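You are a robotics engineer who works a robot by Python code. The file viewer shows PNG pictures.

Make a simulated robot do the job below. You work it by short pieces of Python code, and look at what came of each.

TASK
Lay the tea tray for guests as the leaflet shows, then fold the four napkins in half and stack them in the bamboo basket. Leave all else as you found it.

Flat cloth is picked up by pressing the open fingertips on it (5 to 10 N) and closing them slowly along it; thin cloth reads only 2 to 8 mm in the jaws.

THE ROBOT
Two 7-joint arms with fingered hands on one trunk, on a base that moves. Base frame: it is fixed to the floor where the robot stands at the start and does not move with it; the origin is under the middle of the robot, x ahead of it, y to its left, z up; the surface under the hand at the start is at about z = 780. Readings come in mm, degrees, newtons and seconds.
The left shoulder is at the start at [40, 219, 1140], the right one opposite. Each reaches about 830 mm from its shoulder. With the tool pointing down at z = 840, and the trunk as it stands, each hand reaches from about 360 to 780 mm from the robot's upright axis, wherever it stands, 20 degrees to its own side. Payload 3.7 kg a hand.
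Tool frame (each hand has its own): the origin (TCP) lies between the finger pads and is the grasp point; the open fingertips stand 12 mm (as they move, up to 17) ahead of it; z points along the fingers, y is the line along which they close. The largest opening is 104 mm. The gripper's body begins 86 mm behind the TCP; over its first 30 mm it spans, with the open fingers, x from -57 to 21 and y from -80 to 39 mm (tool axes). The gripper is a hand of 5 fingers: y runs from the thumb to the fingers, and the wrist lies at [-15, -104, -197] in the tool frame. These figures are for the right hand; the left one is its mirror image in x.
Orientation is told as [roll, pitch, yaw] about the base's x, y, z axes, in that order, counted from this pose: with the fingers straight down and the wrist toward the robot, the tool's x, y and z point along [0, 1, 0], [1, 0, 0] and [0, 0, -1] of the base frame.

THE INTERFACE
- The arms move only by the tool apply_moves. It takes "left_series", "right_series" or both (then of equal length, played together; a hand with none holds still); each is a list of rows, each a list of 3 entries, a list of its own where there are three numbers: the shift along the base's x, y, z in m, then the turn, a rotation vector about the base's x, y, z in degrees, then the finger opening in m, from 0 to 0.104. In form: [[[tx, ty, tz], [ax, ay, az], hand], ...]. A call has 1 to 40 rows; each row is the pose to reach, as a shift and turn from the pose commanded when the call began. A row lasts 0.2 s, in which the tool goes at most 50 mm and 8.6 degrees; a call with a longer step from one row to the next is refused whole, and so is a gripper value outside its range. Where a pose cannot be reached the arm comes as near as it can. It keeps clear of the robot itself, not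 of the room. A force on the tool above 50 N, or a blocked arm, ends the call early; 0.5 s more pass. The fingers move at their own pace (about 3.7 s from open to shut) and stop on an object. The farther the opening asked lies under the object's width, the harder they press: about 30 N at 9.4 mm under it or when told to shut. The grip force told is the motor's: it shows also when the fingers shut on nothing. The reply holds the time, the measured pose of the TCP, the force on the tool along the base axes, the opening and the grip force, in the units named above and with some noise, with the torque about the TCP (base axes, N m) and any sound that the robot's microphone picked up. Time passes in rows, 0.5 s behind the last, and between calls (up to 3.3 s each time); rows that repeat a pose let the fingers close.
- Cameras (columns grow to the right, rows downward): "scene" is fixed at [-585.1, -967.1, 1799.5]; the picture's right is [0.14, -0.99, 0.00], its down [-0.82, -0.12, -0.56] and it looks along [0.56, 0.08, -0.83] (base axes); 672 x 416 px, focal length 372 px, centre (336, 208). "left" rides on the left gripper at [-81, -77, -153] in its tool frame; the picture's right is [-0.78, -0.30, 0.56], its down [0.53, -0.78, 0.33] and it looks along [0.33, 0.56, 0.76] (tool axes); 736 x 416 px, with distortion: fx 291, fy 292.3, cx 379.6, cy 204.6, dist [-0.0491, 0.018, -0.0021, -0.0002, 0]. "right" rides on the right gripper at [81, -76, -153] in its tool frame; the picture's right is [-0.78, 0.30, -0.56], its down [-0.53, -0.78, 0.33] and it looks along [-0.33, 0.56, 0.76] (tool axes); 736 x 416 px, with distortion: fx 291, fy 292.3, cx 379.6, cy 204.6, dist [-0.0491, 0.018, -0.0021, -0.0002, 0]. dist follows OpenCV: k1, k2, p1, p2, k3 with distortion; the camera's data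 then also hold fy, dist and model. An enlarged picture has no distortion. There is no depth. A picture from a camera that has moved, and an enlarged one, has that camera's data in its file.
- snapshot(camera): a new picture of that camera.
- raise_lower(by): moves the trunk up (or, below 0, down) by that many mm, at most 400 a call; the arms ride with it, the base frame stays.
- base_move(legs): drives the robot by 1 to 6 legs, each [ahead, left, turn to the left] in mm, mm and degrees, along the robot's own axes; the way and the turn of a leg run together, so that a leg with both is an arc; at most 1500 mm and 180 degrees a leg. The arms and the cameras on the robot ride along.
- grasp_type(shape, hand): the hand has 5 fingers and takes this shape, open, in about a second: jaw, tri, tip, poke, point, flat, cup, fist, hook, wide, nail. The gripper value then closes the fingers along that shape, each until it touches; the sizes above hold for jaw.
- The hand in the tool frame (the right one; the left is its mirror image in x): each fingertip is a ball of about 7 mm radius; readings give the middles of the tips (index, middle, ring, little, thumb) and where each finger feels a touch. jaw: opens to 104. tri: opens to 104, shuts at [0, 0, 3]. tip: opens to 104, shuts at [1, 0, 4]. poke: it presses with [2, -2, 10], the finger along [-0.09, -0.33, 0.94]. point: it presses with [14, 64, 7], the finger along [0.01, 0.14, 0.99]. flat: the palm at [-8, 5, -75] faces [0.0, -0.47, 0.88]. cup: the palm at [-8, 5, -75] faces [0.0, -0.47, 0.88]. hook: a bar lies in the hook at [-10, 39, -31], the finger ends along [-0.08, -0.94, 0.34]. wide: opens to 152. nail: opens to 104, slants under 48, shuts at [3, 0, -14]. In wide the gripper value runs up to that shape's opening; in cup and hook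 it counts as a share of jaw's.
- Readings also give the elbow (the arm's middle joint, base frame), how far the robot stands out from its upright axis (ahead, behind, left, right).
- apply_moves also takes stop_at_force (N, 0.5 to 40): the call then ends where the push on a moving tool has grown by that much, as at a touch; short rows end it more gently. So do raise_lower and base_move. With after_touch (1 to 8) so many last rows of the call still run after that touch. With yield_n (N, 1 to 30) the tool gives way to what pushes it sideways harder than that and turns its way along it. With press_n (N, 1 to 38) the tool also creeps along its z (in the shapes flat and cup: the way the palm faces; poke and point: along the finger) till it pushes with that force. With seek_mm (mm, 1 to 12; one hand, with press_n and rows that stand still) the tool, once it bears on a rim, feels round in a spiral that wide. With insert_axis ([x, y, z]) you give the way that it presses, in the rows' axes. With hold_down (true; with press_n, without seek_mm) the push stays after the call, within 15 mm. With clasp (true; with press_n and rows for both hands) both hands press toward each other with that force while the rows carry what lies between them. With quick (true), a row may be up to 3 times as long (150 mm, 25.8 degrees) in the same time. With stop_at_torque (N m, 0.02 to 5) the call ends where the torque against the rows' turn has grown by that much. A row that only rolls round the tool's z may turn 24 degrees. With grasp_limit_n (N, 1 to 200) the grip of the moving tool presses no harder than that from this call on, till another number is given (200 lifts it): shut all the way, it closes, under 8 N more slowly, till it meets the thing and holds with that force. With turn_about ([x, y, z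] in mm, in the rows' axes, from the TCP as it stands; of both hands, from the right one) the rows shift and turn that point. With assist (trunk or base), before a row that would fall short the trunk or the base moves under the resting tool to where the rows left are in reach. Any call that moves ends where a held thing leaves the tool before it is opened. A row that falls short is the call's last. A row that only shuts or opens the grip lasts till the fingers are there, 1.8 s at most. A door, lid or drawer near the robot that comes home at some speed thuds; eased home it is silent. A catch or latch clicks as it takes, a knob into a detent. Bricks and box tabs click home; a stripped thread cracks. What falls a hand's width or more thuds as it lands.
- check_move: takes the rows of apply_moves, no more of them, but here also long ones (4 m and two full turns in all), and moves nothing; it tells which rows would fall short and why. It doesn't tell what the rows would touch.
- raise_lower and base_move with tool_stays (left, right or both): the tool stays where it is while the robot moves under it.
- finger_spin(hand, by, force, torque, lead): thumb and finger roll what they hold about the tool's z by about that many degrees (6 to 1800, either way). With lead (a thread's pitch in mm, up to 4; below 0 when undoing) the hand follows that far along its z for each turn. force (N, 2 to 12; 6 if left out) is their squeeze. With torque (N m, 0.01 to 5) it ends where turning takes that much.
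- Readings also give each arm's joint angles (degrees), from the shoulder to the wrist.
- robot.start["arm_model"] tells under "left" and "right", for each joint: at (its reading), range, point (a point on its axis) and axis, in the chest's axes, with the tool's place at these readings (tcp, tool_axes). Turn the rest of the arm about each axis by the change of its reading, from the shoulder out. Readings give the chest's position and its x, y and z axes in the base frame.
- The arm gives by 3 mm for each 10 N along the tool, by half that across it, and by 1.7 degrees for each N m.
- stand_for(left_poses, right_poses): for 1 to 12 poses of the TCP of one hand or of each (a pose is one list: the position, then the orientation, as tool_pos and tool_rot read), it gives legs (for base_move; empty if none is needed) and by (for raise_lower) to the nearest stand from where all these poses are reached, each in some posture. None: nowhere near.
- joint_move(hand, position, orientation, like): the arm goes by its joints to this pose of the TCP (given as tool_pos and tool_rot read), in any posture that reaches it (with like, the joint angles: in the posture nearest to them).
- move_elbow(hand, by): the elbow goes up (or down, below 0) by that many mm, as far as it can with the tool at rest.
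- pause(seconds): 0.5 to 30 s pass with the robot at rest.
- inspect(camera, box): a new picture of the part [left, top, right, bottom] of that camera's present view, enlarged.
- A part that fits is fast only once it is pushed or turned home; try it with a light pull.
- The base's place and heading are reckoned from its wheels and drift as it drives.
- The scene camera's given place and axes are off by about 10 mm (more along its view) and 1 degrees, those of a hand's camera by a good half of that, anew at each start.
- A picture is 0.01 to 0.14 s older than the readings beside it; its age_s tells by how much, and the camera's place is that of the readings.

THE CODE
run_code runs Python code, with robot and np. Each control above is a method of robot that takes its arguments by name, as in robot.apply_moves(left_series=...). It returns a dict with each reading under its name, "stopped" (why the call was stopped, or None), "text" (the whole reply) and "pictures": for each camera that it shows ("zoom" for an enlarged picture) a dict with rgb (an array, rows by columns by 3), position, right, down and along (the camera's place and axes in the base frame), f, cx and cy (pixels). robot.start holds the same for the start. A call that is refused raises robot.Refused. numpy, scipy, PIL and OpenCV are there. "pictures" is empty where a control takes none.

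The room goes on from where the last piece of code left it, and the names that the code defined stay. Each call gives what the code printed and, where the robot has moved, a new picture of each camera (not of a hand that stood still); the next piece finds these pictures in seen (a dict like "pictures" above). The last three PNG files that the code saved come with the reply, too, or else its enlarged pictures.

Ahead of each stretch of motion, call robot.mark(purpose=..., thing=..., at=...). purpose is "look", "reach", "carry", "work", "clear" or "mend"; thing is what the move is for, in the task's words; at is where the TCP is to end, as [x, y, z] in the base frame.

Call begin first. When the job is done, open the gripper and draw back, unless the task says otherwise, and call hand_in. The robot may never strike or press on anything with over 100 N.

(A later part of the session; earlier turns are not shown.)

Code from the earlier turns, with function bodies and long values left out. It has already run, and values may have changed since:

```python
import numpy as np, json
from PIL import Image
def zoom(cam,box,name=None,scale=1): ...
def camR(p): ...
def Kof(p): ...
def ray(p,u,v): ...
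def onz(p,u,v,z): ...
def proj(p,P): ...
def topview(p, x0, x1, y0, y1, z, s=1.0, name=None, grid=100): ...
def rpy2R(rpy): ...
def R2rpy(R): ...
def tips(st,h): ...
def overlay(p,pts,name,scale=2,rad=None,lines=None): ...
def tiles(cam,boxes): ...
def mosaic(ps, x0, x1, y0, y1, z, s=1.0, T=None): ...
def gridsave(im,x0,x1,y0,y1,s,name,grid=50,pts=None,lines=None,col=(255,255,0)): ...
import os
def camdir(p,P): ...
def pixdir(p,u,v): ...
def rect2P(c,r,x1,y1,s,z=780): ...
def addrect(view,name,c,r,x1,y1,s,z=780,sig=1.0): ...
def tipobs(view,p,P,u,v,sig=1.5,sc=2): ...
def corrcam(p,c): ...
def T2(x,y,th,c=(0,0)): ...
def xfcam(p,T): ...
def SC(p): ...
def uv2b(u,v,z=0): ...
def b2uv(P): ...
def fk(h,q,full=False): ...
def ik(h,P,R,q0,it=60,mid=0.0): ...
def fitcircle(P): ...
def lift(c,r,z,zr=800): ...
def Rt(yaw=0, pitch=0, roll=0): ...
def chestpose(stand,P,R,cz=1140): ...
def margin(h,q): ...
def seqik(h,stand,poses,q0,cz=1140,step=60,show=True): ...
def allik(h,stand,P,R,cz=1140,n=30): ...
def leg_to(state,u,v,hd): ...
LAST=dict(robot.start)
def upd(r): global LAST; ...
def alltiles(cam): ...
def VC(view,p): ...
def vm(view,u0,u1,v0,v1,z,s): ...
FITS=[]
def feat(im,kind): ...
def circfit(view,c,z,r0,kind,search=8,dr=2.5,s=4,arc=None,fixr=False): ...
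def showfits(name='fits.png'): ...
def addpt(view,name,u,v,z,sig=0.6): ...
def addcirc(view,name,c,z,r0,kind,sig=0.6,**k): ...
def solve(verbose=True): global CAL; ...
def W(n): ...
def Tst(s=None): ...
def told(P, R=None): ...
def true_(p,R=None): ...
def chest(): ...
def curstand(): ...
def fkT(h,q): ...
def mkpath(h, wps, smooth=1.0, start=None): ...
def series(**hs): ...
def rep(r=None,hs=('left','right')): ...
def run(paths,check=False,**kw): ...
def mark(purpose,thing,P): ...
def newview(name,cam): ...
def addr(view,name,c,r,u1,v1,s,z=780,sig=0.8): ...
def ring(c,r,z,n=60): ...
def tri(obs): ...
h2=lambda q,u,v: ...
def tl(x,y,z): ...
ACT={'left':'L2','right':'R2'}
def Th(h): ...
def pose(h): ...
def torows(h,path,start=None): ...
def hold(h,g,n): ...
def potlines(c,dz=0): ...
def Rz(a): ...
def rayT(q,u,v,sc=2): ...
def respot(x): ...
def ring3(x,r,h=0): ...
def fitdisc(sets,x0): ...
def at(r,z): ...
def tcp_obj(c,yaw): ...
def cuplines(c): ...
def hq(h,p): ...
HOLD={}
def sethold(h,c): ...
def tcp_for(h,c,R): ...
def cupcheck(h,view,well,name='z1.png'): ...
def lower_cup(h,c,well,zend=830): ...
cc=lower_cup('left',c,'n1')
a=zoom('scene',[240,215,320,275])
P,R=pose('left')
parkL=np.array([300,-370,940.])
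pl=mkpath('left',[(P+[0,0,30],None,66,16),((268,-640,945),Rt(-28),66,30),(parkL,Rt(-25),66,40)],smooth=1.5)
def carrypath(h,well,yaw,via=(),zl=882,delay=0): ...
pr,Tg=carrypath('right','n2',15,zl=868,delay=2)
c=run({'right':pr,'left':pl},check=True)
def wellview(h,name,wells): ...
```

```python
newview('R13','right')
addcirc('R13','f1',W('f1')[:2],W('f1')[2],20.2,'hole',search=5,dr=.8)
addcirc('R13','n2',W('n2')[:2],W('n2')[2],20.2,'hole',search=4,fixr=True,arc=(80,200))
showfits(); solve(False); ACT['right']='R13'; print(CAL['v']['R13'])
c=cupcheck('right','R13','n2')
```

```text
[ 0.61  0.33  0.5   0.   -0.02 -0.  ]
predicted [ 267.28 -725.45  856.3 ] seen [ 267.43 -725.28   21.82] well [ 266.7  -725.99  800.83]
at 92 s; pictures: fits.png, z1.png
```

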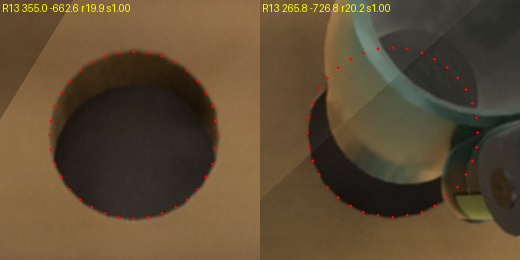

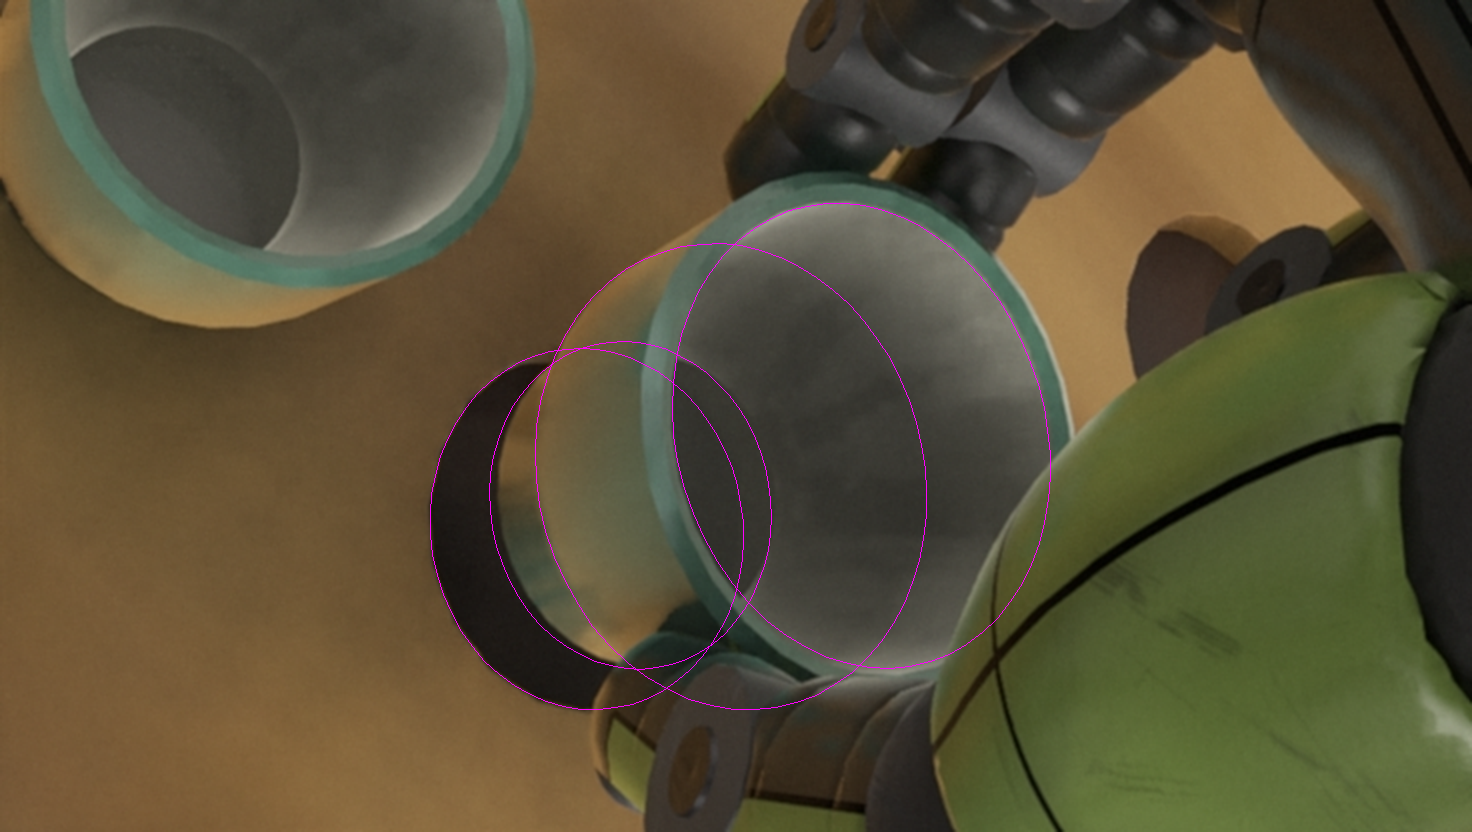

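```python
cc=lower_cup('right',c+[0.4,-0.3,0],'n2')
def fetch(cup,yaw,zl=872,h='right'):
    P,R=pose(h); C=W(cup); Rn=Rt(yaw); G=np.r_[C[:2],817.5]+Rn@[1.0,0.3,0]
    mark('clear','cup',np.r_[P[:2],zl]); upd(robot.apply_moves(**{h+'_series':hold(h,66,1)}))
    d=(P-G)[:2]; d/=np.linalg.norm(d)
    p=mkpath(h,[(np.r_[P[:2],zl],None,70,18),(np.r_[G[:2]+d*4,zl-4],Rn,70,44),(G+[0,0,24],Rn,70,16),(G,Rn,70,10)],smooth=1.3)
    c=run({h:p},check=True)
    if 'every row is in reach' not in c['text']: return False
    mark('reach','cup',G); r=run({h:p})
    a=zoom(h,[290,190,450,350]); overlay(hq(h,a),None,'z1.png',1,lines=cuplines(C))
    if r['stopped'] or np.linalg.norm(pose(h)[0]-G)>3: return False
    r=upd(robot.apply_moves(**{h+'_series':hold(h,0,2)},grasp_limit_n=8)); rep(r,[h])
    HOLD[h]=np.array([-1.3,-0.4,pose(h)[0][2]-C[2]])
    return 36<LAST[h+'_grip_width']<46
if cc[2]<838.5: print(fetch('cupC',0))
```

```text
STOPPED: stopped in row 10 (right hand): the force on the tool changed by as much as was asked; the commanded pose now lies on the row's line, as far along as the tool got
right [ 265.9 -724.7  827. ] [-0.1 -0.2 14.8] F [0.  0.1 0.3] T [-0.    0.04 -0.01] w 40.0 gf 8.1 q [52, 34, -78, 133, 23, -92, 72]
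  | right_touch: [[5.9, 21.8, 3.3], [-8.7, 23.2, 4.0], -, -, [0.0, -22.7, 2.3]]
  | right joints allow a turn about the tool's z of: [30.0, -250.0]
  | stopped in row 10 (right hand): the force on the tool changed by as much as was asked; the commanded pose now lies on the row's line, as far along as the tool got
cup rim now [ 266.5  -726.26  834.8 ]
every row is in reach
right fingertips at the last pose, as now bent (base frame): [[-37.0, -1072.0, 813.0], [-46.0, -1088.0, 813.0], [-94.0, -1078.0, 873.0], [-101.0, -1086.0, 880.0], [-111.0, -1039.0, 814.0]]
right [ 468.2 -935.6  817.9] [0.2 0.1 0.5] F [-0.3  0.1  0. ] T [-0.   -0.01 -0.02] w 70.5 gf 0.0 q [54, 50, -63, 95, 43, -62, 45]
  | right joints allow a turn about the tool's z of: [140.0, -110.0]
right [ 468.2 -935.8  817.8] [0.1 0.1 0.5] F [-0.1  0.1  0.2] T [-0.01  0.03 -0.02] w 39.1 gf 8.2 q [54, 50, -63, 95, 43, -62, 46]
  | left_mean force: [-0.28, -0.43, 0.04]
  | right_mean force: [-0.03, 0.13, 0.21]
  | right_touch: [[6.5, 20.0, 3.8], [-6.2, 19.5, 4.5], -, -, [-1.4, -26.1, 3.0]]
  | right joints allow a turn about the tool's z of: [140.0, -110.0]
True
at 101 s; pictures: scene, right, z1.png
```

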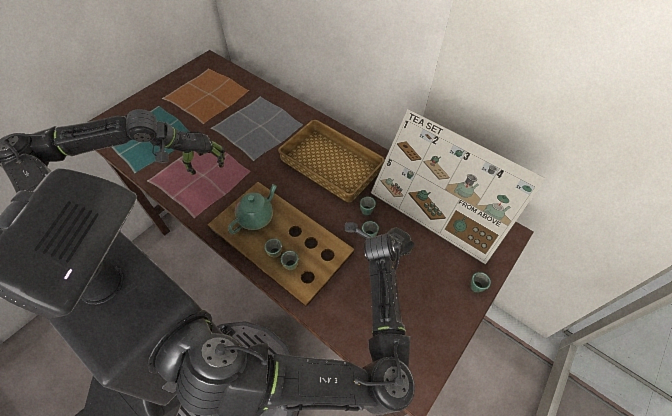

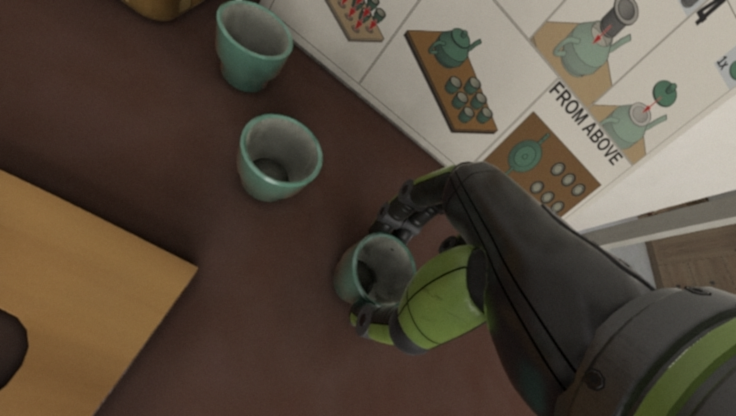

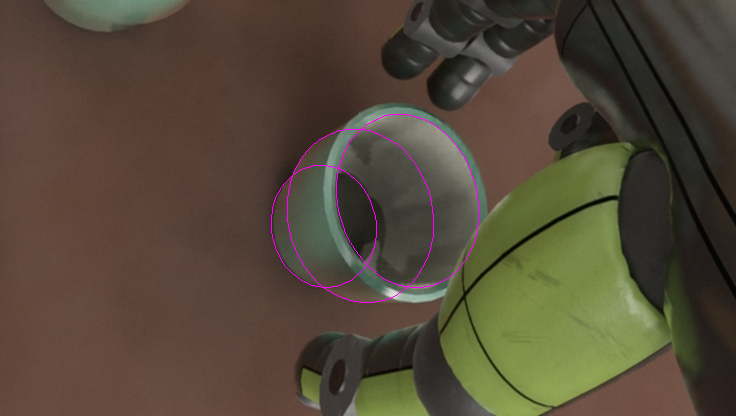

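```python
def bring(well,yaw,view,others=(),zl=868,via=()):
    pr,Tg=carrypath('right',well,yaw,zl=zl,via=via); c=run({'right':pr},check=True)
    if 'every row is in reach' not in c['text']: return None
    mark('carry','cup',Tg); r=run({'right':pr}); newview(view,'right')
    for n in others: addcirc(view,n,W(n)[:2],W(n)[2],20.2,'hole',search=4,dr=.8)
    addcirc(view,well,W(well)[:2],W(well)[2],20.2,'hole',search=4,fixr=True,arc=(65+yaw,185+yaw))
    showfits(); solve(False); ACT['right']=view; print(CAL['v'][view])
    return cupcheck('right',view,well)
c=bring('n3',15,'R14',('f1','f2'))
```

```text
every row is in reach
right fingertips at the last pose, as now bent (base frame): [[-149.0, -830.0, 844.0], [-153.0, -846.0, 844.0], [-188.0, -852.0, 910.0], [-191.0, -863.0, 916.0], [-204.0, -821.0, 845.0]]
right [ 266.  -789.5  848.8] [ 0.1 -0.  14.6] F [ 0.2 -0.2 -0.3] T [0.04 0.06 0.02] w 38.9 gf 8.0 q [50, 48, -71, 139, 29, -87, 67]
  | right_touch: [[7.1, 19.5, 3.6], [-7.4, 20.0, 4.0], -, -, [-0.9, -25.7, 3.4]]
  | right joints allow a turn about the tool's z of: [30.0, -250.0]
[-0.29  0.4   0.86  0.01 -0.02 -0.01]
predicted [ 264.98 -791.2   856.01] seen [ 263.17 -790.37   21.89] well [ 266.14 -791.07  800.69]
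at 104 s; pictures: scene, right, fits.png, z1.png
```

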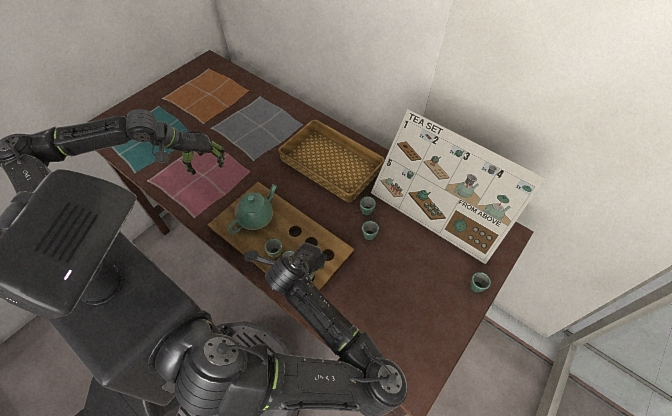

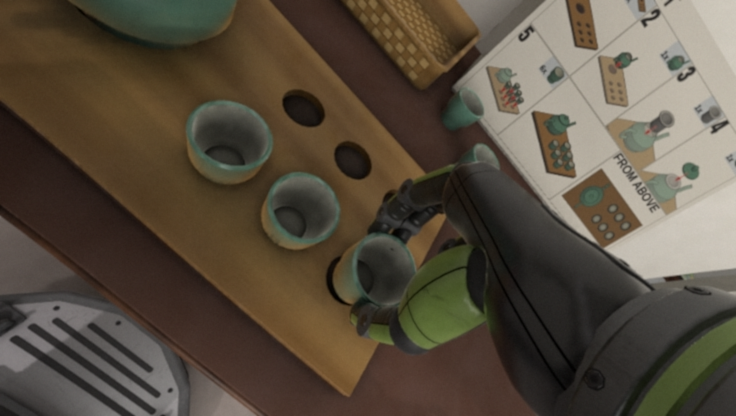

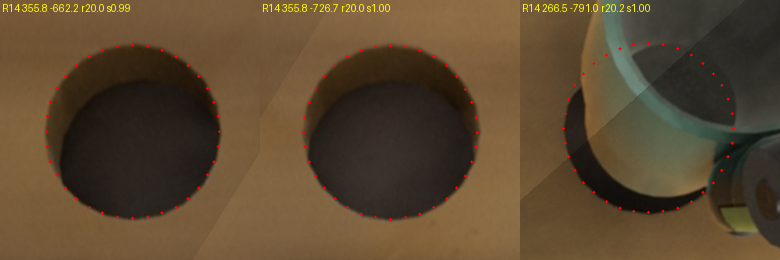

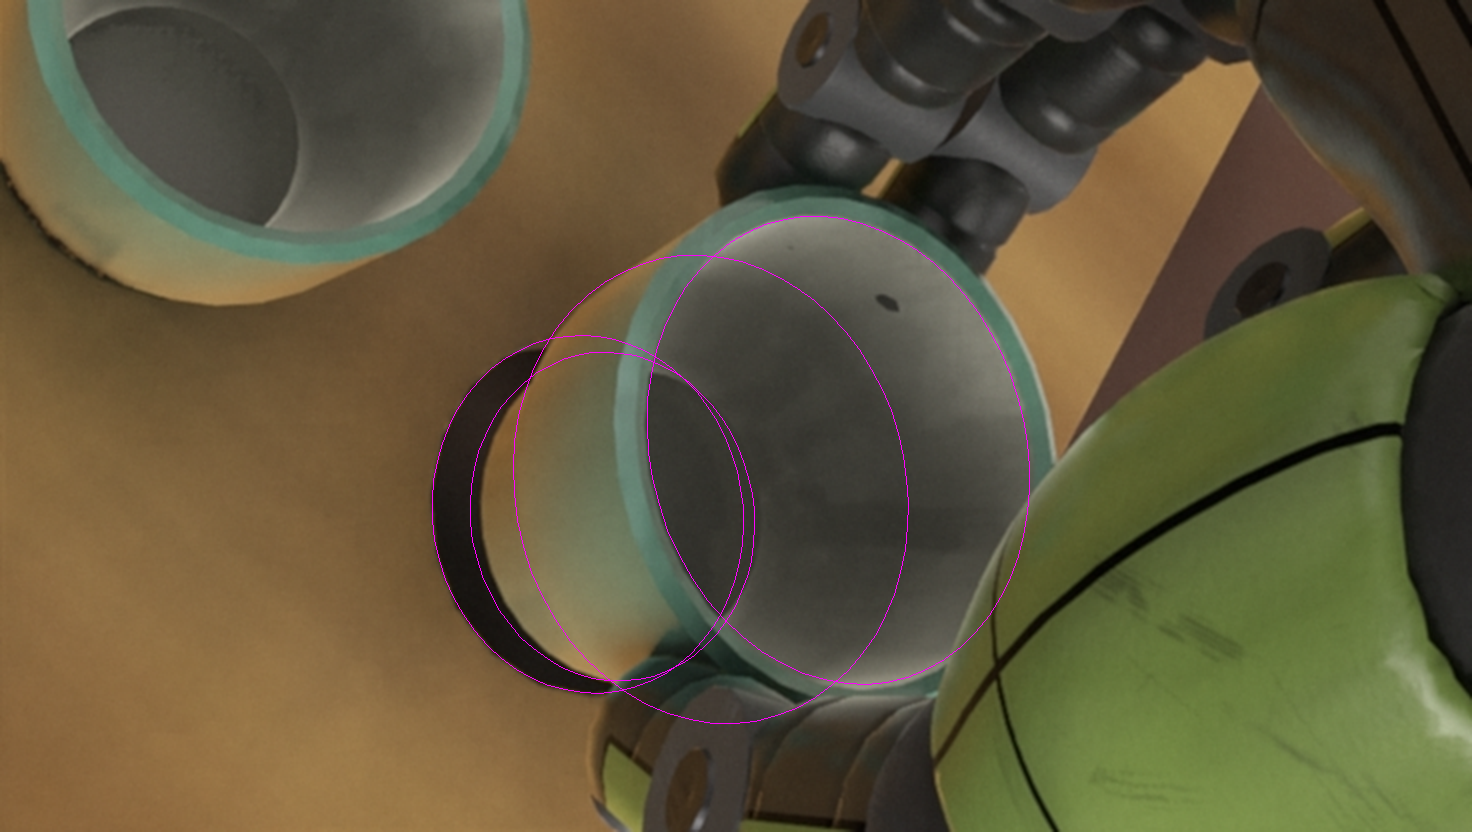

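```python
cc=lower_cup('right',c+[0.3,-0.9,0],'n3'); c=None
if cc[2]<838.5 and fetch('cupB',0):
    c=bring('f1',10,'R15',())
```

```text
STOPPED: stopped in row 9 (right hand): the force on the tool changed by as much as was asked; the commanded pose now lies on the row's line, as far along as the tool got
right [ 267.6 -789.1  829.8] [ 0.1 -0.  14.6] F [-0.3  0.2  0.2] T [ 0.    0.   -0.02] w 38.2 gf 8.3 q [48, 48, -72, 137, 26, -84, 67]
  | right_touch: [[6.5, 18.5, 4.1], [-8.0, 19.5, 4.0], -, -, [-0.6, -26.3, 2.8]]
  | right joints allow a turn about the tool's z of: [90.0, -250.0]
  | stopped in row 9 (right hand): the force on the tool changed by as much as was asked; the commanded pose now lies on the row's line, as far along as the tool got
cup rim now [ 266.07 -790.53  836.61]
every row is in reach
right fingertips at the last pose, as now bent (base frame): [[39.0, -1008.0, 812.0], [31.0, -1024.0, 812.0], [-19.0, -1014.0, 872.0], [-26.0, -1023.0, 878.0], [-36.0, -975.0, 813.0]]
right [ 499.6 -841.9  817.4] [ 0.1 -0.   0.2] F [-0.4  0.1  0.3] T [-0.01  0.01 -0.02] w 69.3 gf 0.1 q [58, 34, -65, 87, 36, -69, 50]
  | right joints allow a turn about the tool's z of: [100.0, -100.0]
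right [ 499.5 -841.8  817.4] [ 0.1 -0.   0.2] F [-0.5  0.1  0.4] T [ 0.    0.   -0.01] w 40.4 gf 8.3 q [58, 34, -65, 87, 36, -69, 50]
  | left_mean force: [0.07, -0.42, 0.03]
  | right_mean force: [-0.22, 0.17, 0.34]
  | right_touch: [[6.0, 20.2, 3.1], [-9.1, 21.2, 2.9], -, -, [-0.2, -23.6, 3.5]]
  | right joints allow a turn about the tool's z of: [100.0, -100.0]
every row is in reach
right fingertips at the last pose, as now bent (base frame): [[-4.0, -768.0, 843.0], [-8.0, -784.0, 843.0], [-45.0, -787.0, 909.0], [-49.0, -798.0, 914.0], [-58.0, -756.0, 844.0]]
right [ 356.6 -660.4  847.8] [-0.2  0.1 10. ] F [0.  0.1 0. ] T [-0.02  0.05 -0.02] w 40.0 gf 8.5 q [58, 19, -74, 110, 28, -92, 69]
  | right_touch: [[6.3, 19.5, 2.9], [-8.4, 22.0, 4.2], -, -, [0.0, -24.5, 2.7]]
  | right joints allow a turn about the tool's z of: [110.0, -220.0]
[-0.12 -0.33  0.15 -0.01  0.    0.  ]
predicted [ 356.95 -662.41  854.29] seen [ 356.4  -663.42   21.72] well [ 356.4  -661.51  800.55]
at 116 s; pictures: scene, right, fits.png, z1.png
```

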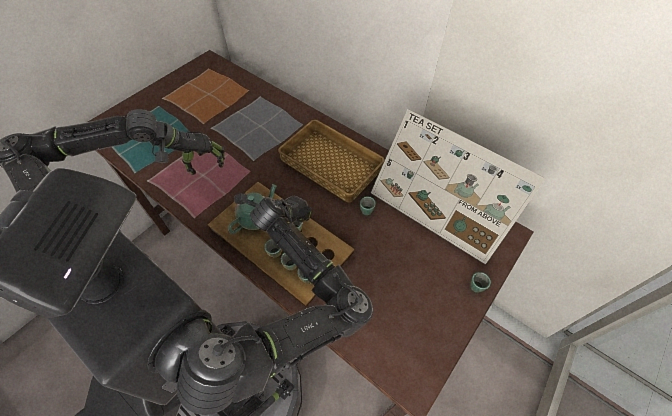

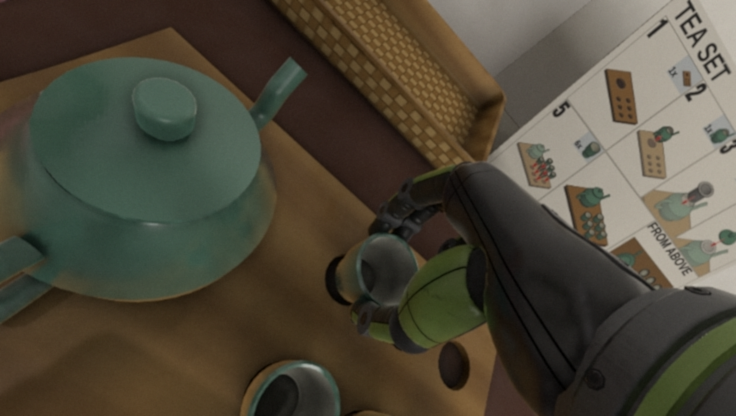

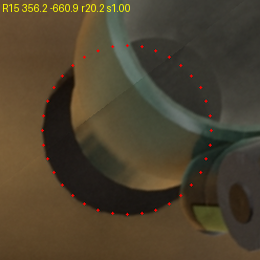

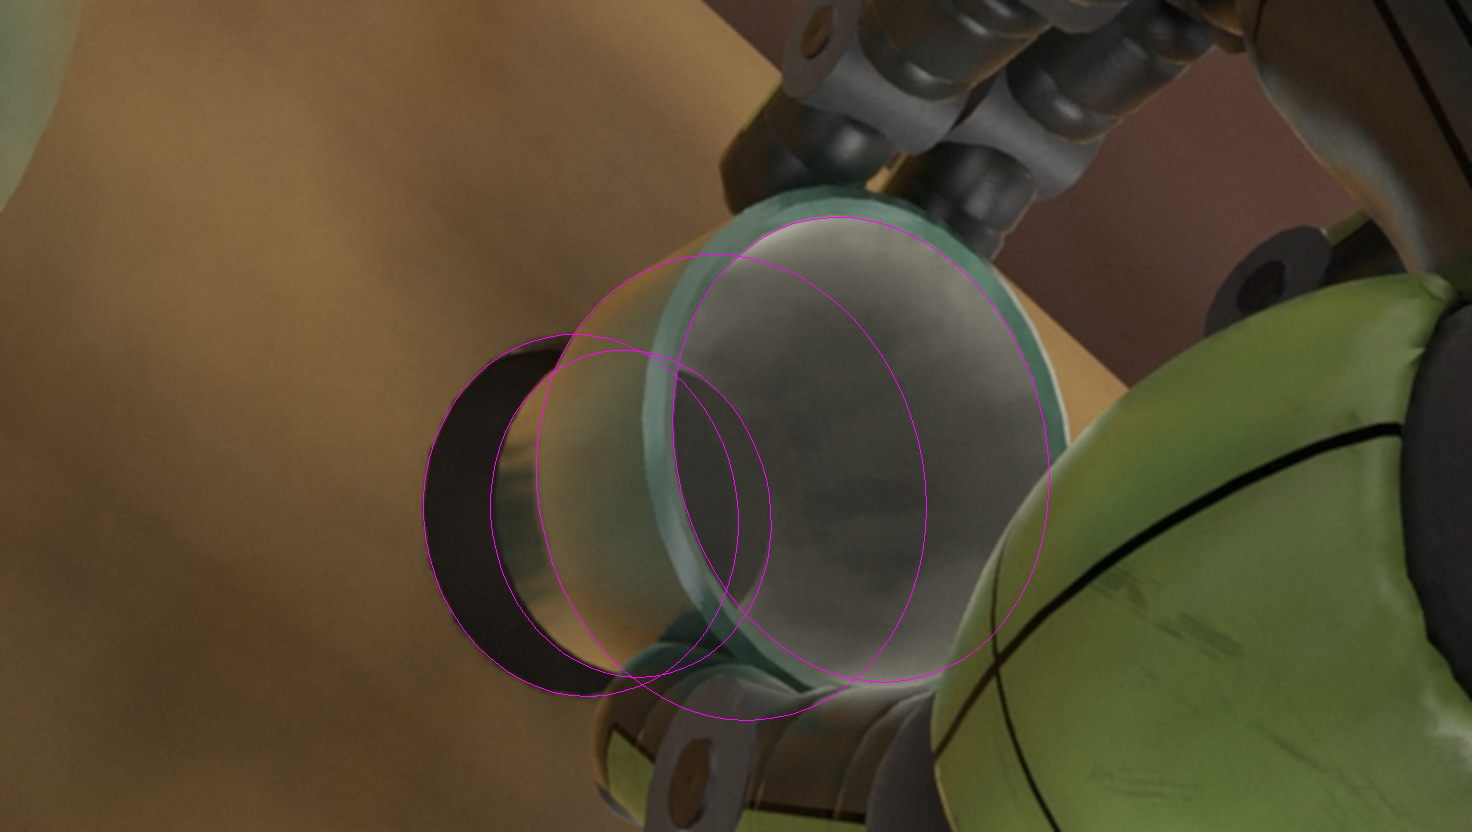

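```python
cc=lower_cup('right',c+[0.4,-0.5,0],'f1'); c=None
if cc[2]<838.5 and fetch('cupA',3):
    c=bring('f2',10,'R16',())
```

```text
STOPPED: stopped in row 9 (right hand): the force on the tool changed by as much as was asked; the commanded pose now lies on the row's line, as far along as the tool got
right [ 357.1 -658.1  827.8] [-0.2  0.1 10.1] F [0.3 0.2 0.5] T [ 0.03 -0.01 -0.01] w 40.4 gf 8.2 q [56, 18, -75, 108, 25, -90, 69]
  | right_touch: [[5.8, 19.8, 2.8], [-8.8, 22.6, 3.7], -, -, [-1.1, -23.4, 2.9]]
  | right joints allow a turn about the tool's z of: [110.0, -220.0]
  | stopped in row 9 (right hand): the force on the tool changed by as much as was asked; the commanded pose now lies on the row's line, as far along as the tool got
cup rim now [ 356.76 -660.92  835.09]
every row is in reach
right fingertips at the last pose, as now bent (base frame): [[128.0, -989.0, 813.0], [121.0, -1005.0, 813.0], [73.0, -998.0, 873.0], [65.0, -1008.0, 879.0], [53.0, -960.0, 814.0]]
right [ 567.8 -781.7  817.1] [-0. -0.  3.] F [ 0.3  0.1 -0.1] T [0.01 0.05 0.  ] w 70.0 gf 0.0 q [64, 18, -64, 62, 37, -63, 41]
  | right joints allow a turn about the tool's z of: [60.0, -60.0]
right [ 568.3 -781.6  817.1] [-0. -0.  3.] F [-0.1  0.2  0.1] T [-0.01  0.02 -0.02] w 39.1 gf 8.0 q [64, 18, -64, 62, 37, -63, 41]
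  | left_mean force: [0.04, -0.47, -0.2]
  | right_mean force: [0.21, 0.11, 0.12]
  | right_touch: [[7.4, 19.7, 4.0], [-6.6, 20.9, 3.9], -, -, [-0.8, -24.6, 1.6]]
  | right joints allow a turn about the tool's z of: [60.0, -60.0]
every row is in reach
right fingertips at the last pose, as now bent (base frame): [[-37.0, -822.0, 844.0], [-42.0, -838.0, 844.0], [-79.0, -843.0, 910.0], [-83.0, -853.0, 915.0], [-92.0, -810.0, 845.0]]
right [ 357.1 -725.3  848. ] [-0.  -0.2  9.7] F [ 0.1 -0.   0. ] T [0.   0.07 0.01] w 38.1 gf 7.8 q [55, 30, -70, 117, 29, -89, 65]
  | right_touch: [[6.6, 19.0, 3.8], [-7.1, 21.1, 4.5], -, -, [-1.1, -24.5, 2.1]]
  | right joints allow a turn about the tool's z of: [110.0, -220.0]
[ 0.07 -0.29  0.16 -0.01 -0.    0.  ]
predicted [ 357.04 -726.57  855.43] seen [ 355.25 -727.19   21.82] well [ 356.49 -726.39  800.49]
at 129 s; pictures: scene, right, fits.png, z1.png
```

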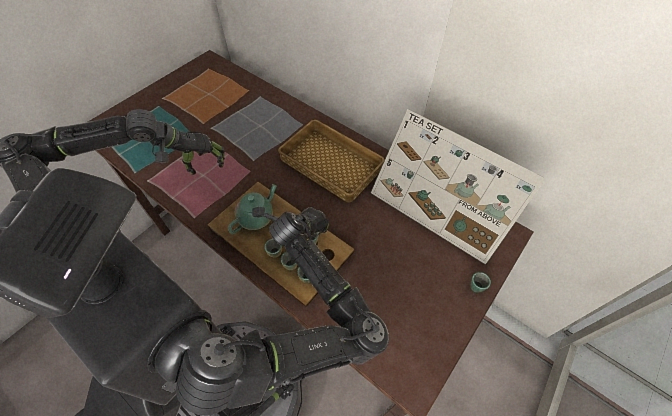

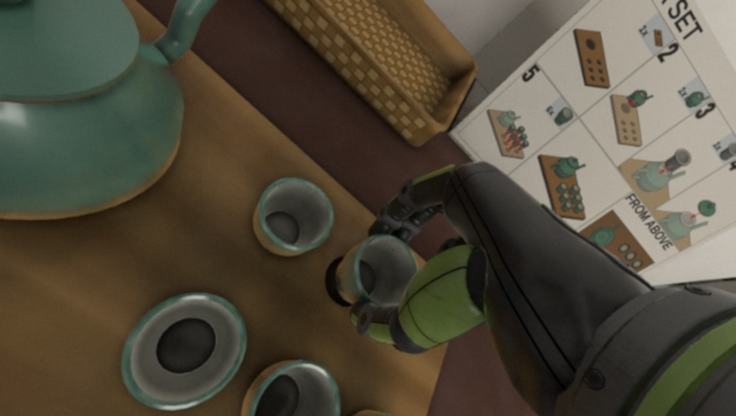

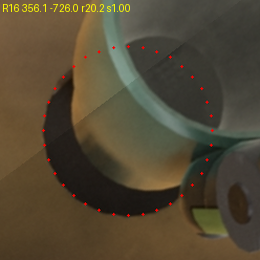

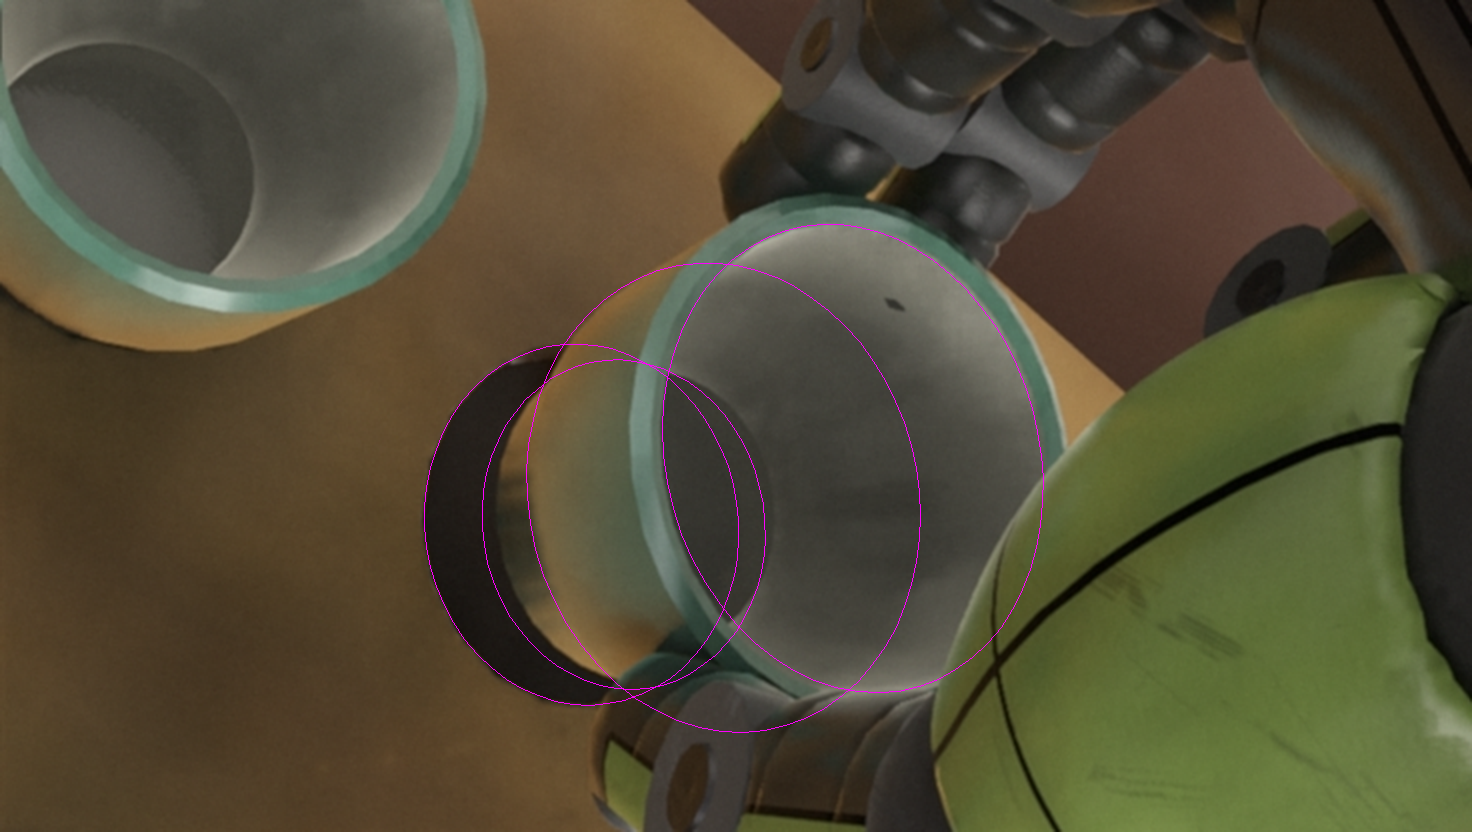

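```python
cc=lower_cup('right',c+[0.9,-1.0,0],'f2'); c=None
if cc[2]<838.5 and fetch('cupD',-22):
    c=bring('f3',10,'R17',())
```

```text
STOPPED: stopped in row 10 (right hand): the force on the tool changed by as much as was asked; the commanded pose now lies on the row's line, as far along as the tool got
right [ 357.6 -723.3  828.1] [ 0.1 -0.2  9.8] F [ 0.1 -0.  -0.2] T [0.02 0.06 0.  ] w 37.9 gf 8.2 q [53, 30, -71, 115, 27, -86, 65]
  | right_touch: [[6.2, 18.7, 4.4], [-7.0, 20.9, 4.6], -, -, [-0.9, -24.8, 2.5]]
  | right joints allow a turn about the tool's z of: [40.0, -220.0]
  | stopped in row 10 (right hand): the force on the tool changed by as much as was asked; the commanded pose now lies on the row's line, as far along as the tool got
cup rim now [ 356.5  -726.23  835.53]
every row is in reach
right fingertips at the last pose, as now bent (base frame): [[-98.0, -1342.0, 813.0], [-112.0, -1353.0, 813.0], [-153.0, -1325.0, 874.0], [-163.0, -1332.0, 880.0], [-154.0, -1283.0, 815.0]]
right [  554.2 -1182.8   817.5] [ -0.    0.2 -21.7] F [-0.2 -0.1  0.2] T [0.04 0.01 0.  ] w 70.3 gf 0.2 q [63, 43, -52, 41, 53, -52, 18]
  | right joints allow a turn about the tool's z of: [50.0, -20.0]
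right [  553.8 -1182.8   817.9] [ -0.    0.3 -21.7] F [-0.4  0.   0.1] T [ 0.   -0.02 -0.01] w 40.0 gf 7.9 q [63, 43, -52, 41, 53, -52, 18]
  | left_mean force: [-0.14, -0.29, 0.11]
  | right_mean force: [0.1, 0.08, 0.22]
  | right_touch: [[8.0, 18.9, 4.0], [-6.9, 20.8, 3.3], -, -, [1.1, -26.7, 3.3]]
  | right joints allow a turn about the tool's z of: [50.0, -20.0]
every row is in reach
right fingertips at the last pose, as now bent (base frame): [[-72.0, -878.0, 844.0], [-76.0, -895.0, 844.0], [-112.0, -898.0, 910.0], [-116.0, -908.0, 915.0], [-127.0, -866.0, 846.0]]
right [ 356.  -789.7  849.2] [-0.   0.3  9.9] F [ 0.1 -0.2 -0.4] T [0.04 0.03 0.02] w 39.6 gf 7.4 q [52, 41, -65, 121, 33, -84, 60]
  | right_touch: [[7.5, 19.2, 4.5], [-7.3, 20.4, 4.0], -, -, [0.8, -26.8, 2.6]]
  | right joints allow a turn about the tool's z of: [110.0, -220.0]
[ 0.54  0.01  0.09 -0.   -0.01  0.  ]
predicted [ 356.23 -790.46  855.71] seen [ 354.08 -790.61   21.87] well [ 356.25 -791.29  800.53]
at 144 s; pictures: scene, right, fits.png, z1.png
```

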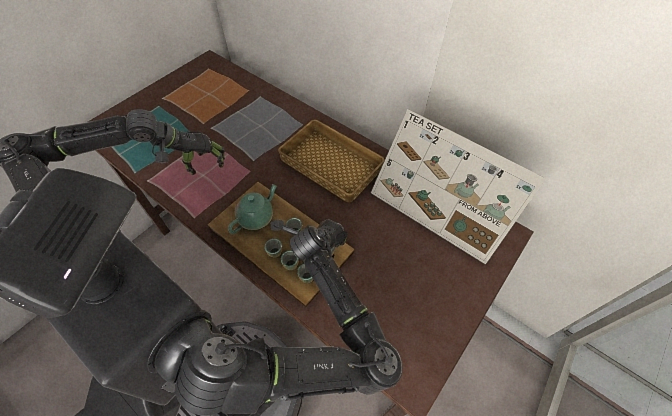

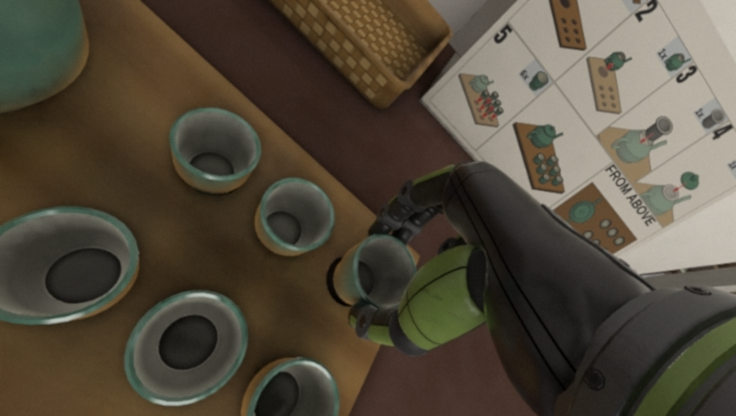

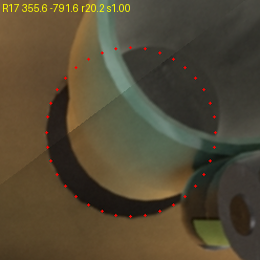

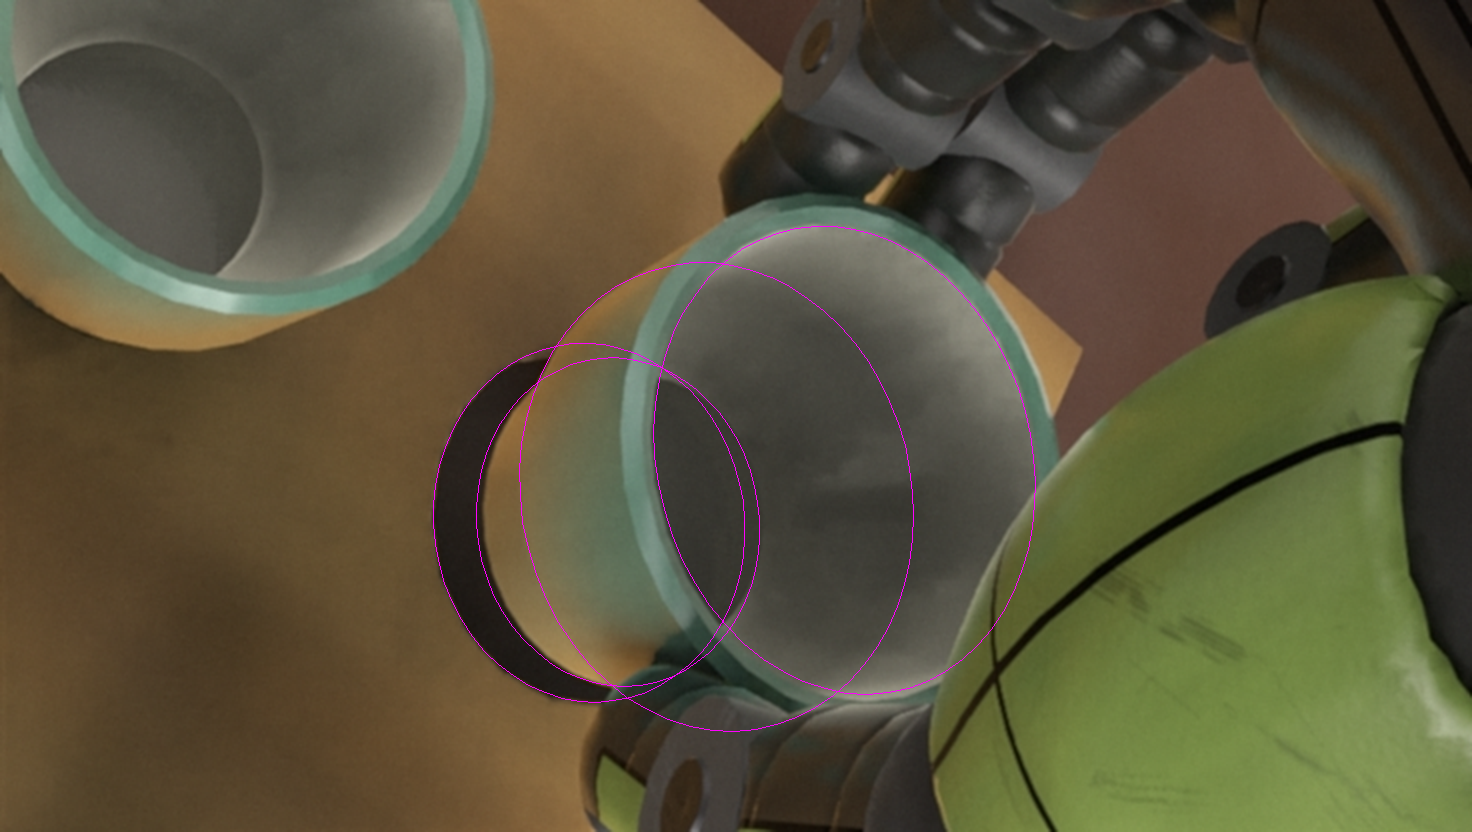

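```python
cc=lower_cup('right',c+[0.2,-0.4,0],'f3')
im=vm('S1',150,880,-800,400,781,1.25); gridsave(im,150,880,-800,400,1.25,'z1.png')
a=vm('L3',500,850,-780,-340,828,2); b=vm('S1',500,850,-780,-340,828,2)
gridsave(a,500,850,-780,-340,2,'z2.png'); gridsave(b,500,850,-780,-340,2,'z3.png')
Image.fromarray(np.hstack([np.array(Image.open('z3.png')),np.array(Image.open('z2.png'))])).save('z2.png'); os.remove('z3.png')
```

```text
STOPPED: stopped in row 9 (right hand): the force on the tool changed by as much as was asked; the commanded pose now lies on the row's line, as far along as the tool got
right [ 359.  -789.2  828.9] [-0.1  0.4  9.9] F [-0.3  0.1  0.5] T [ 0.03 -0.01  0.  ] w 38.2 gf 8.0 q [50, 41, -66, 119, 31, -81, 60]
  | right_touch: [[8.9, 19.5, 3.5], [-7.0, 21.7, 3.9], -, -, [0.6, -26.8, 3.0]]
  | right joints allow a turn about the tool's z of: [110.0, -220.0]
  | stopped in row 9 (right hand): the force on the tool changed by as much as was asked; the commanded pose now lies on the row's line, as far along as the tool got
cup rim now [ 356.89 -791.08  835.51]
at 147 s; pictures: scene, right, z1.png, z2.png
```

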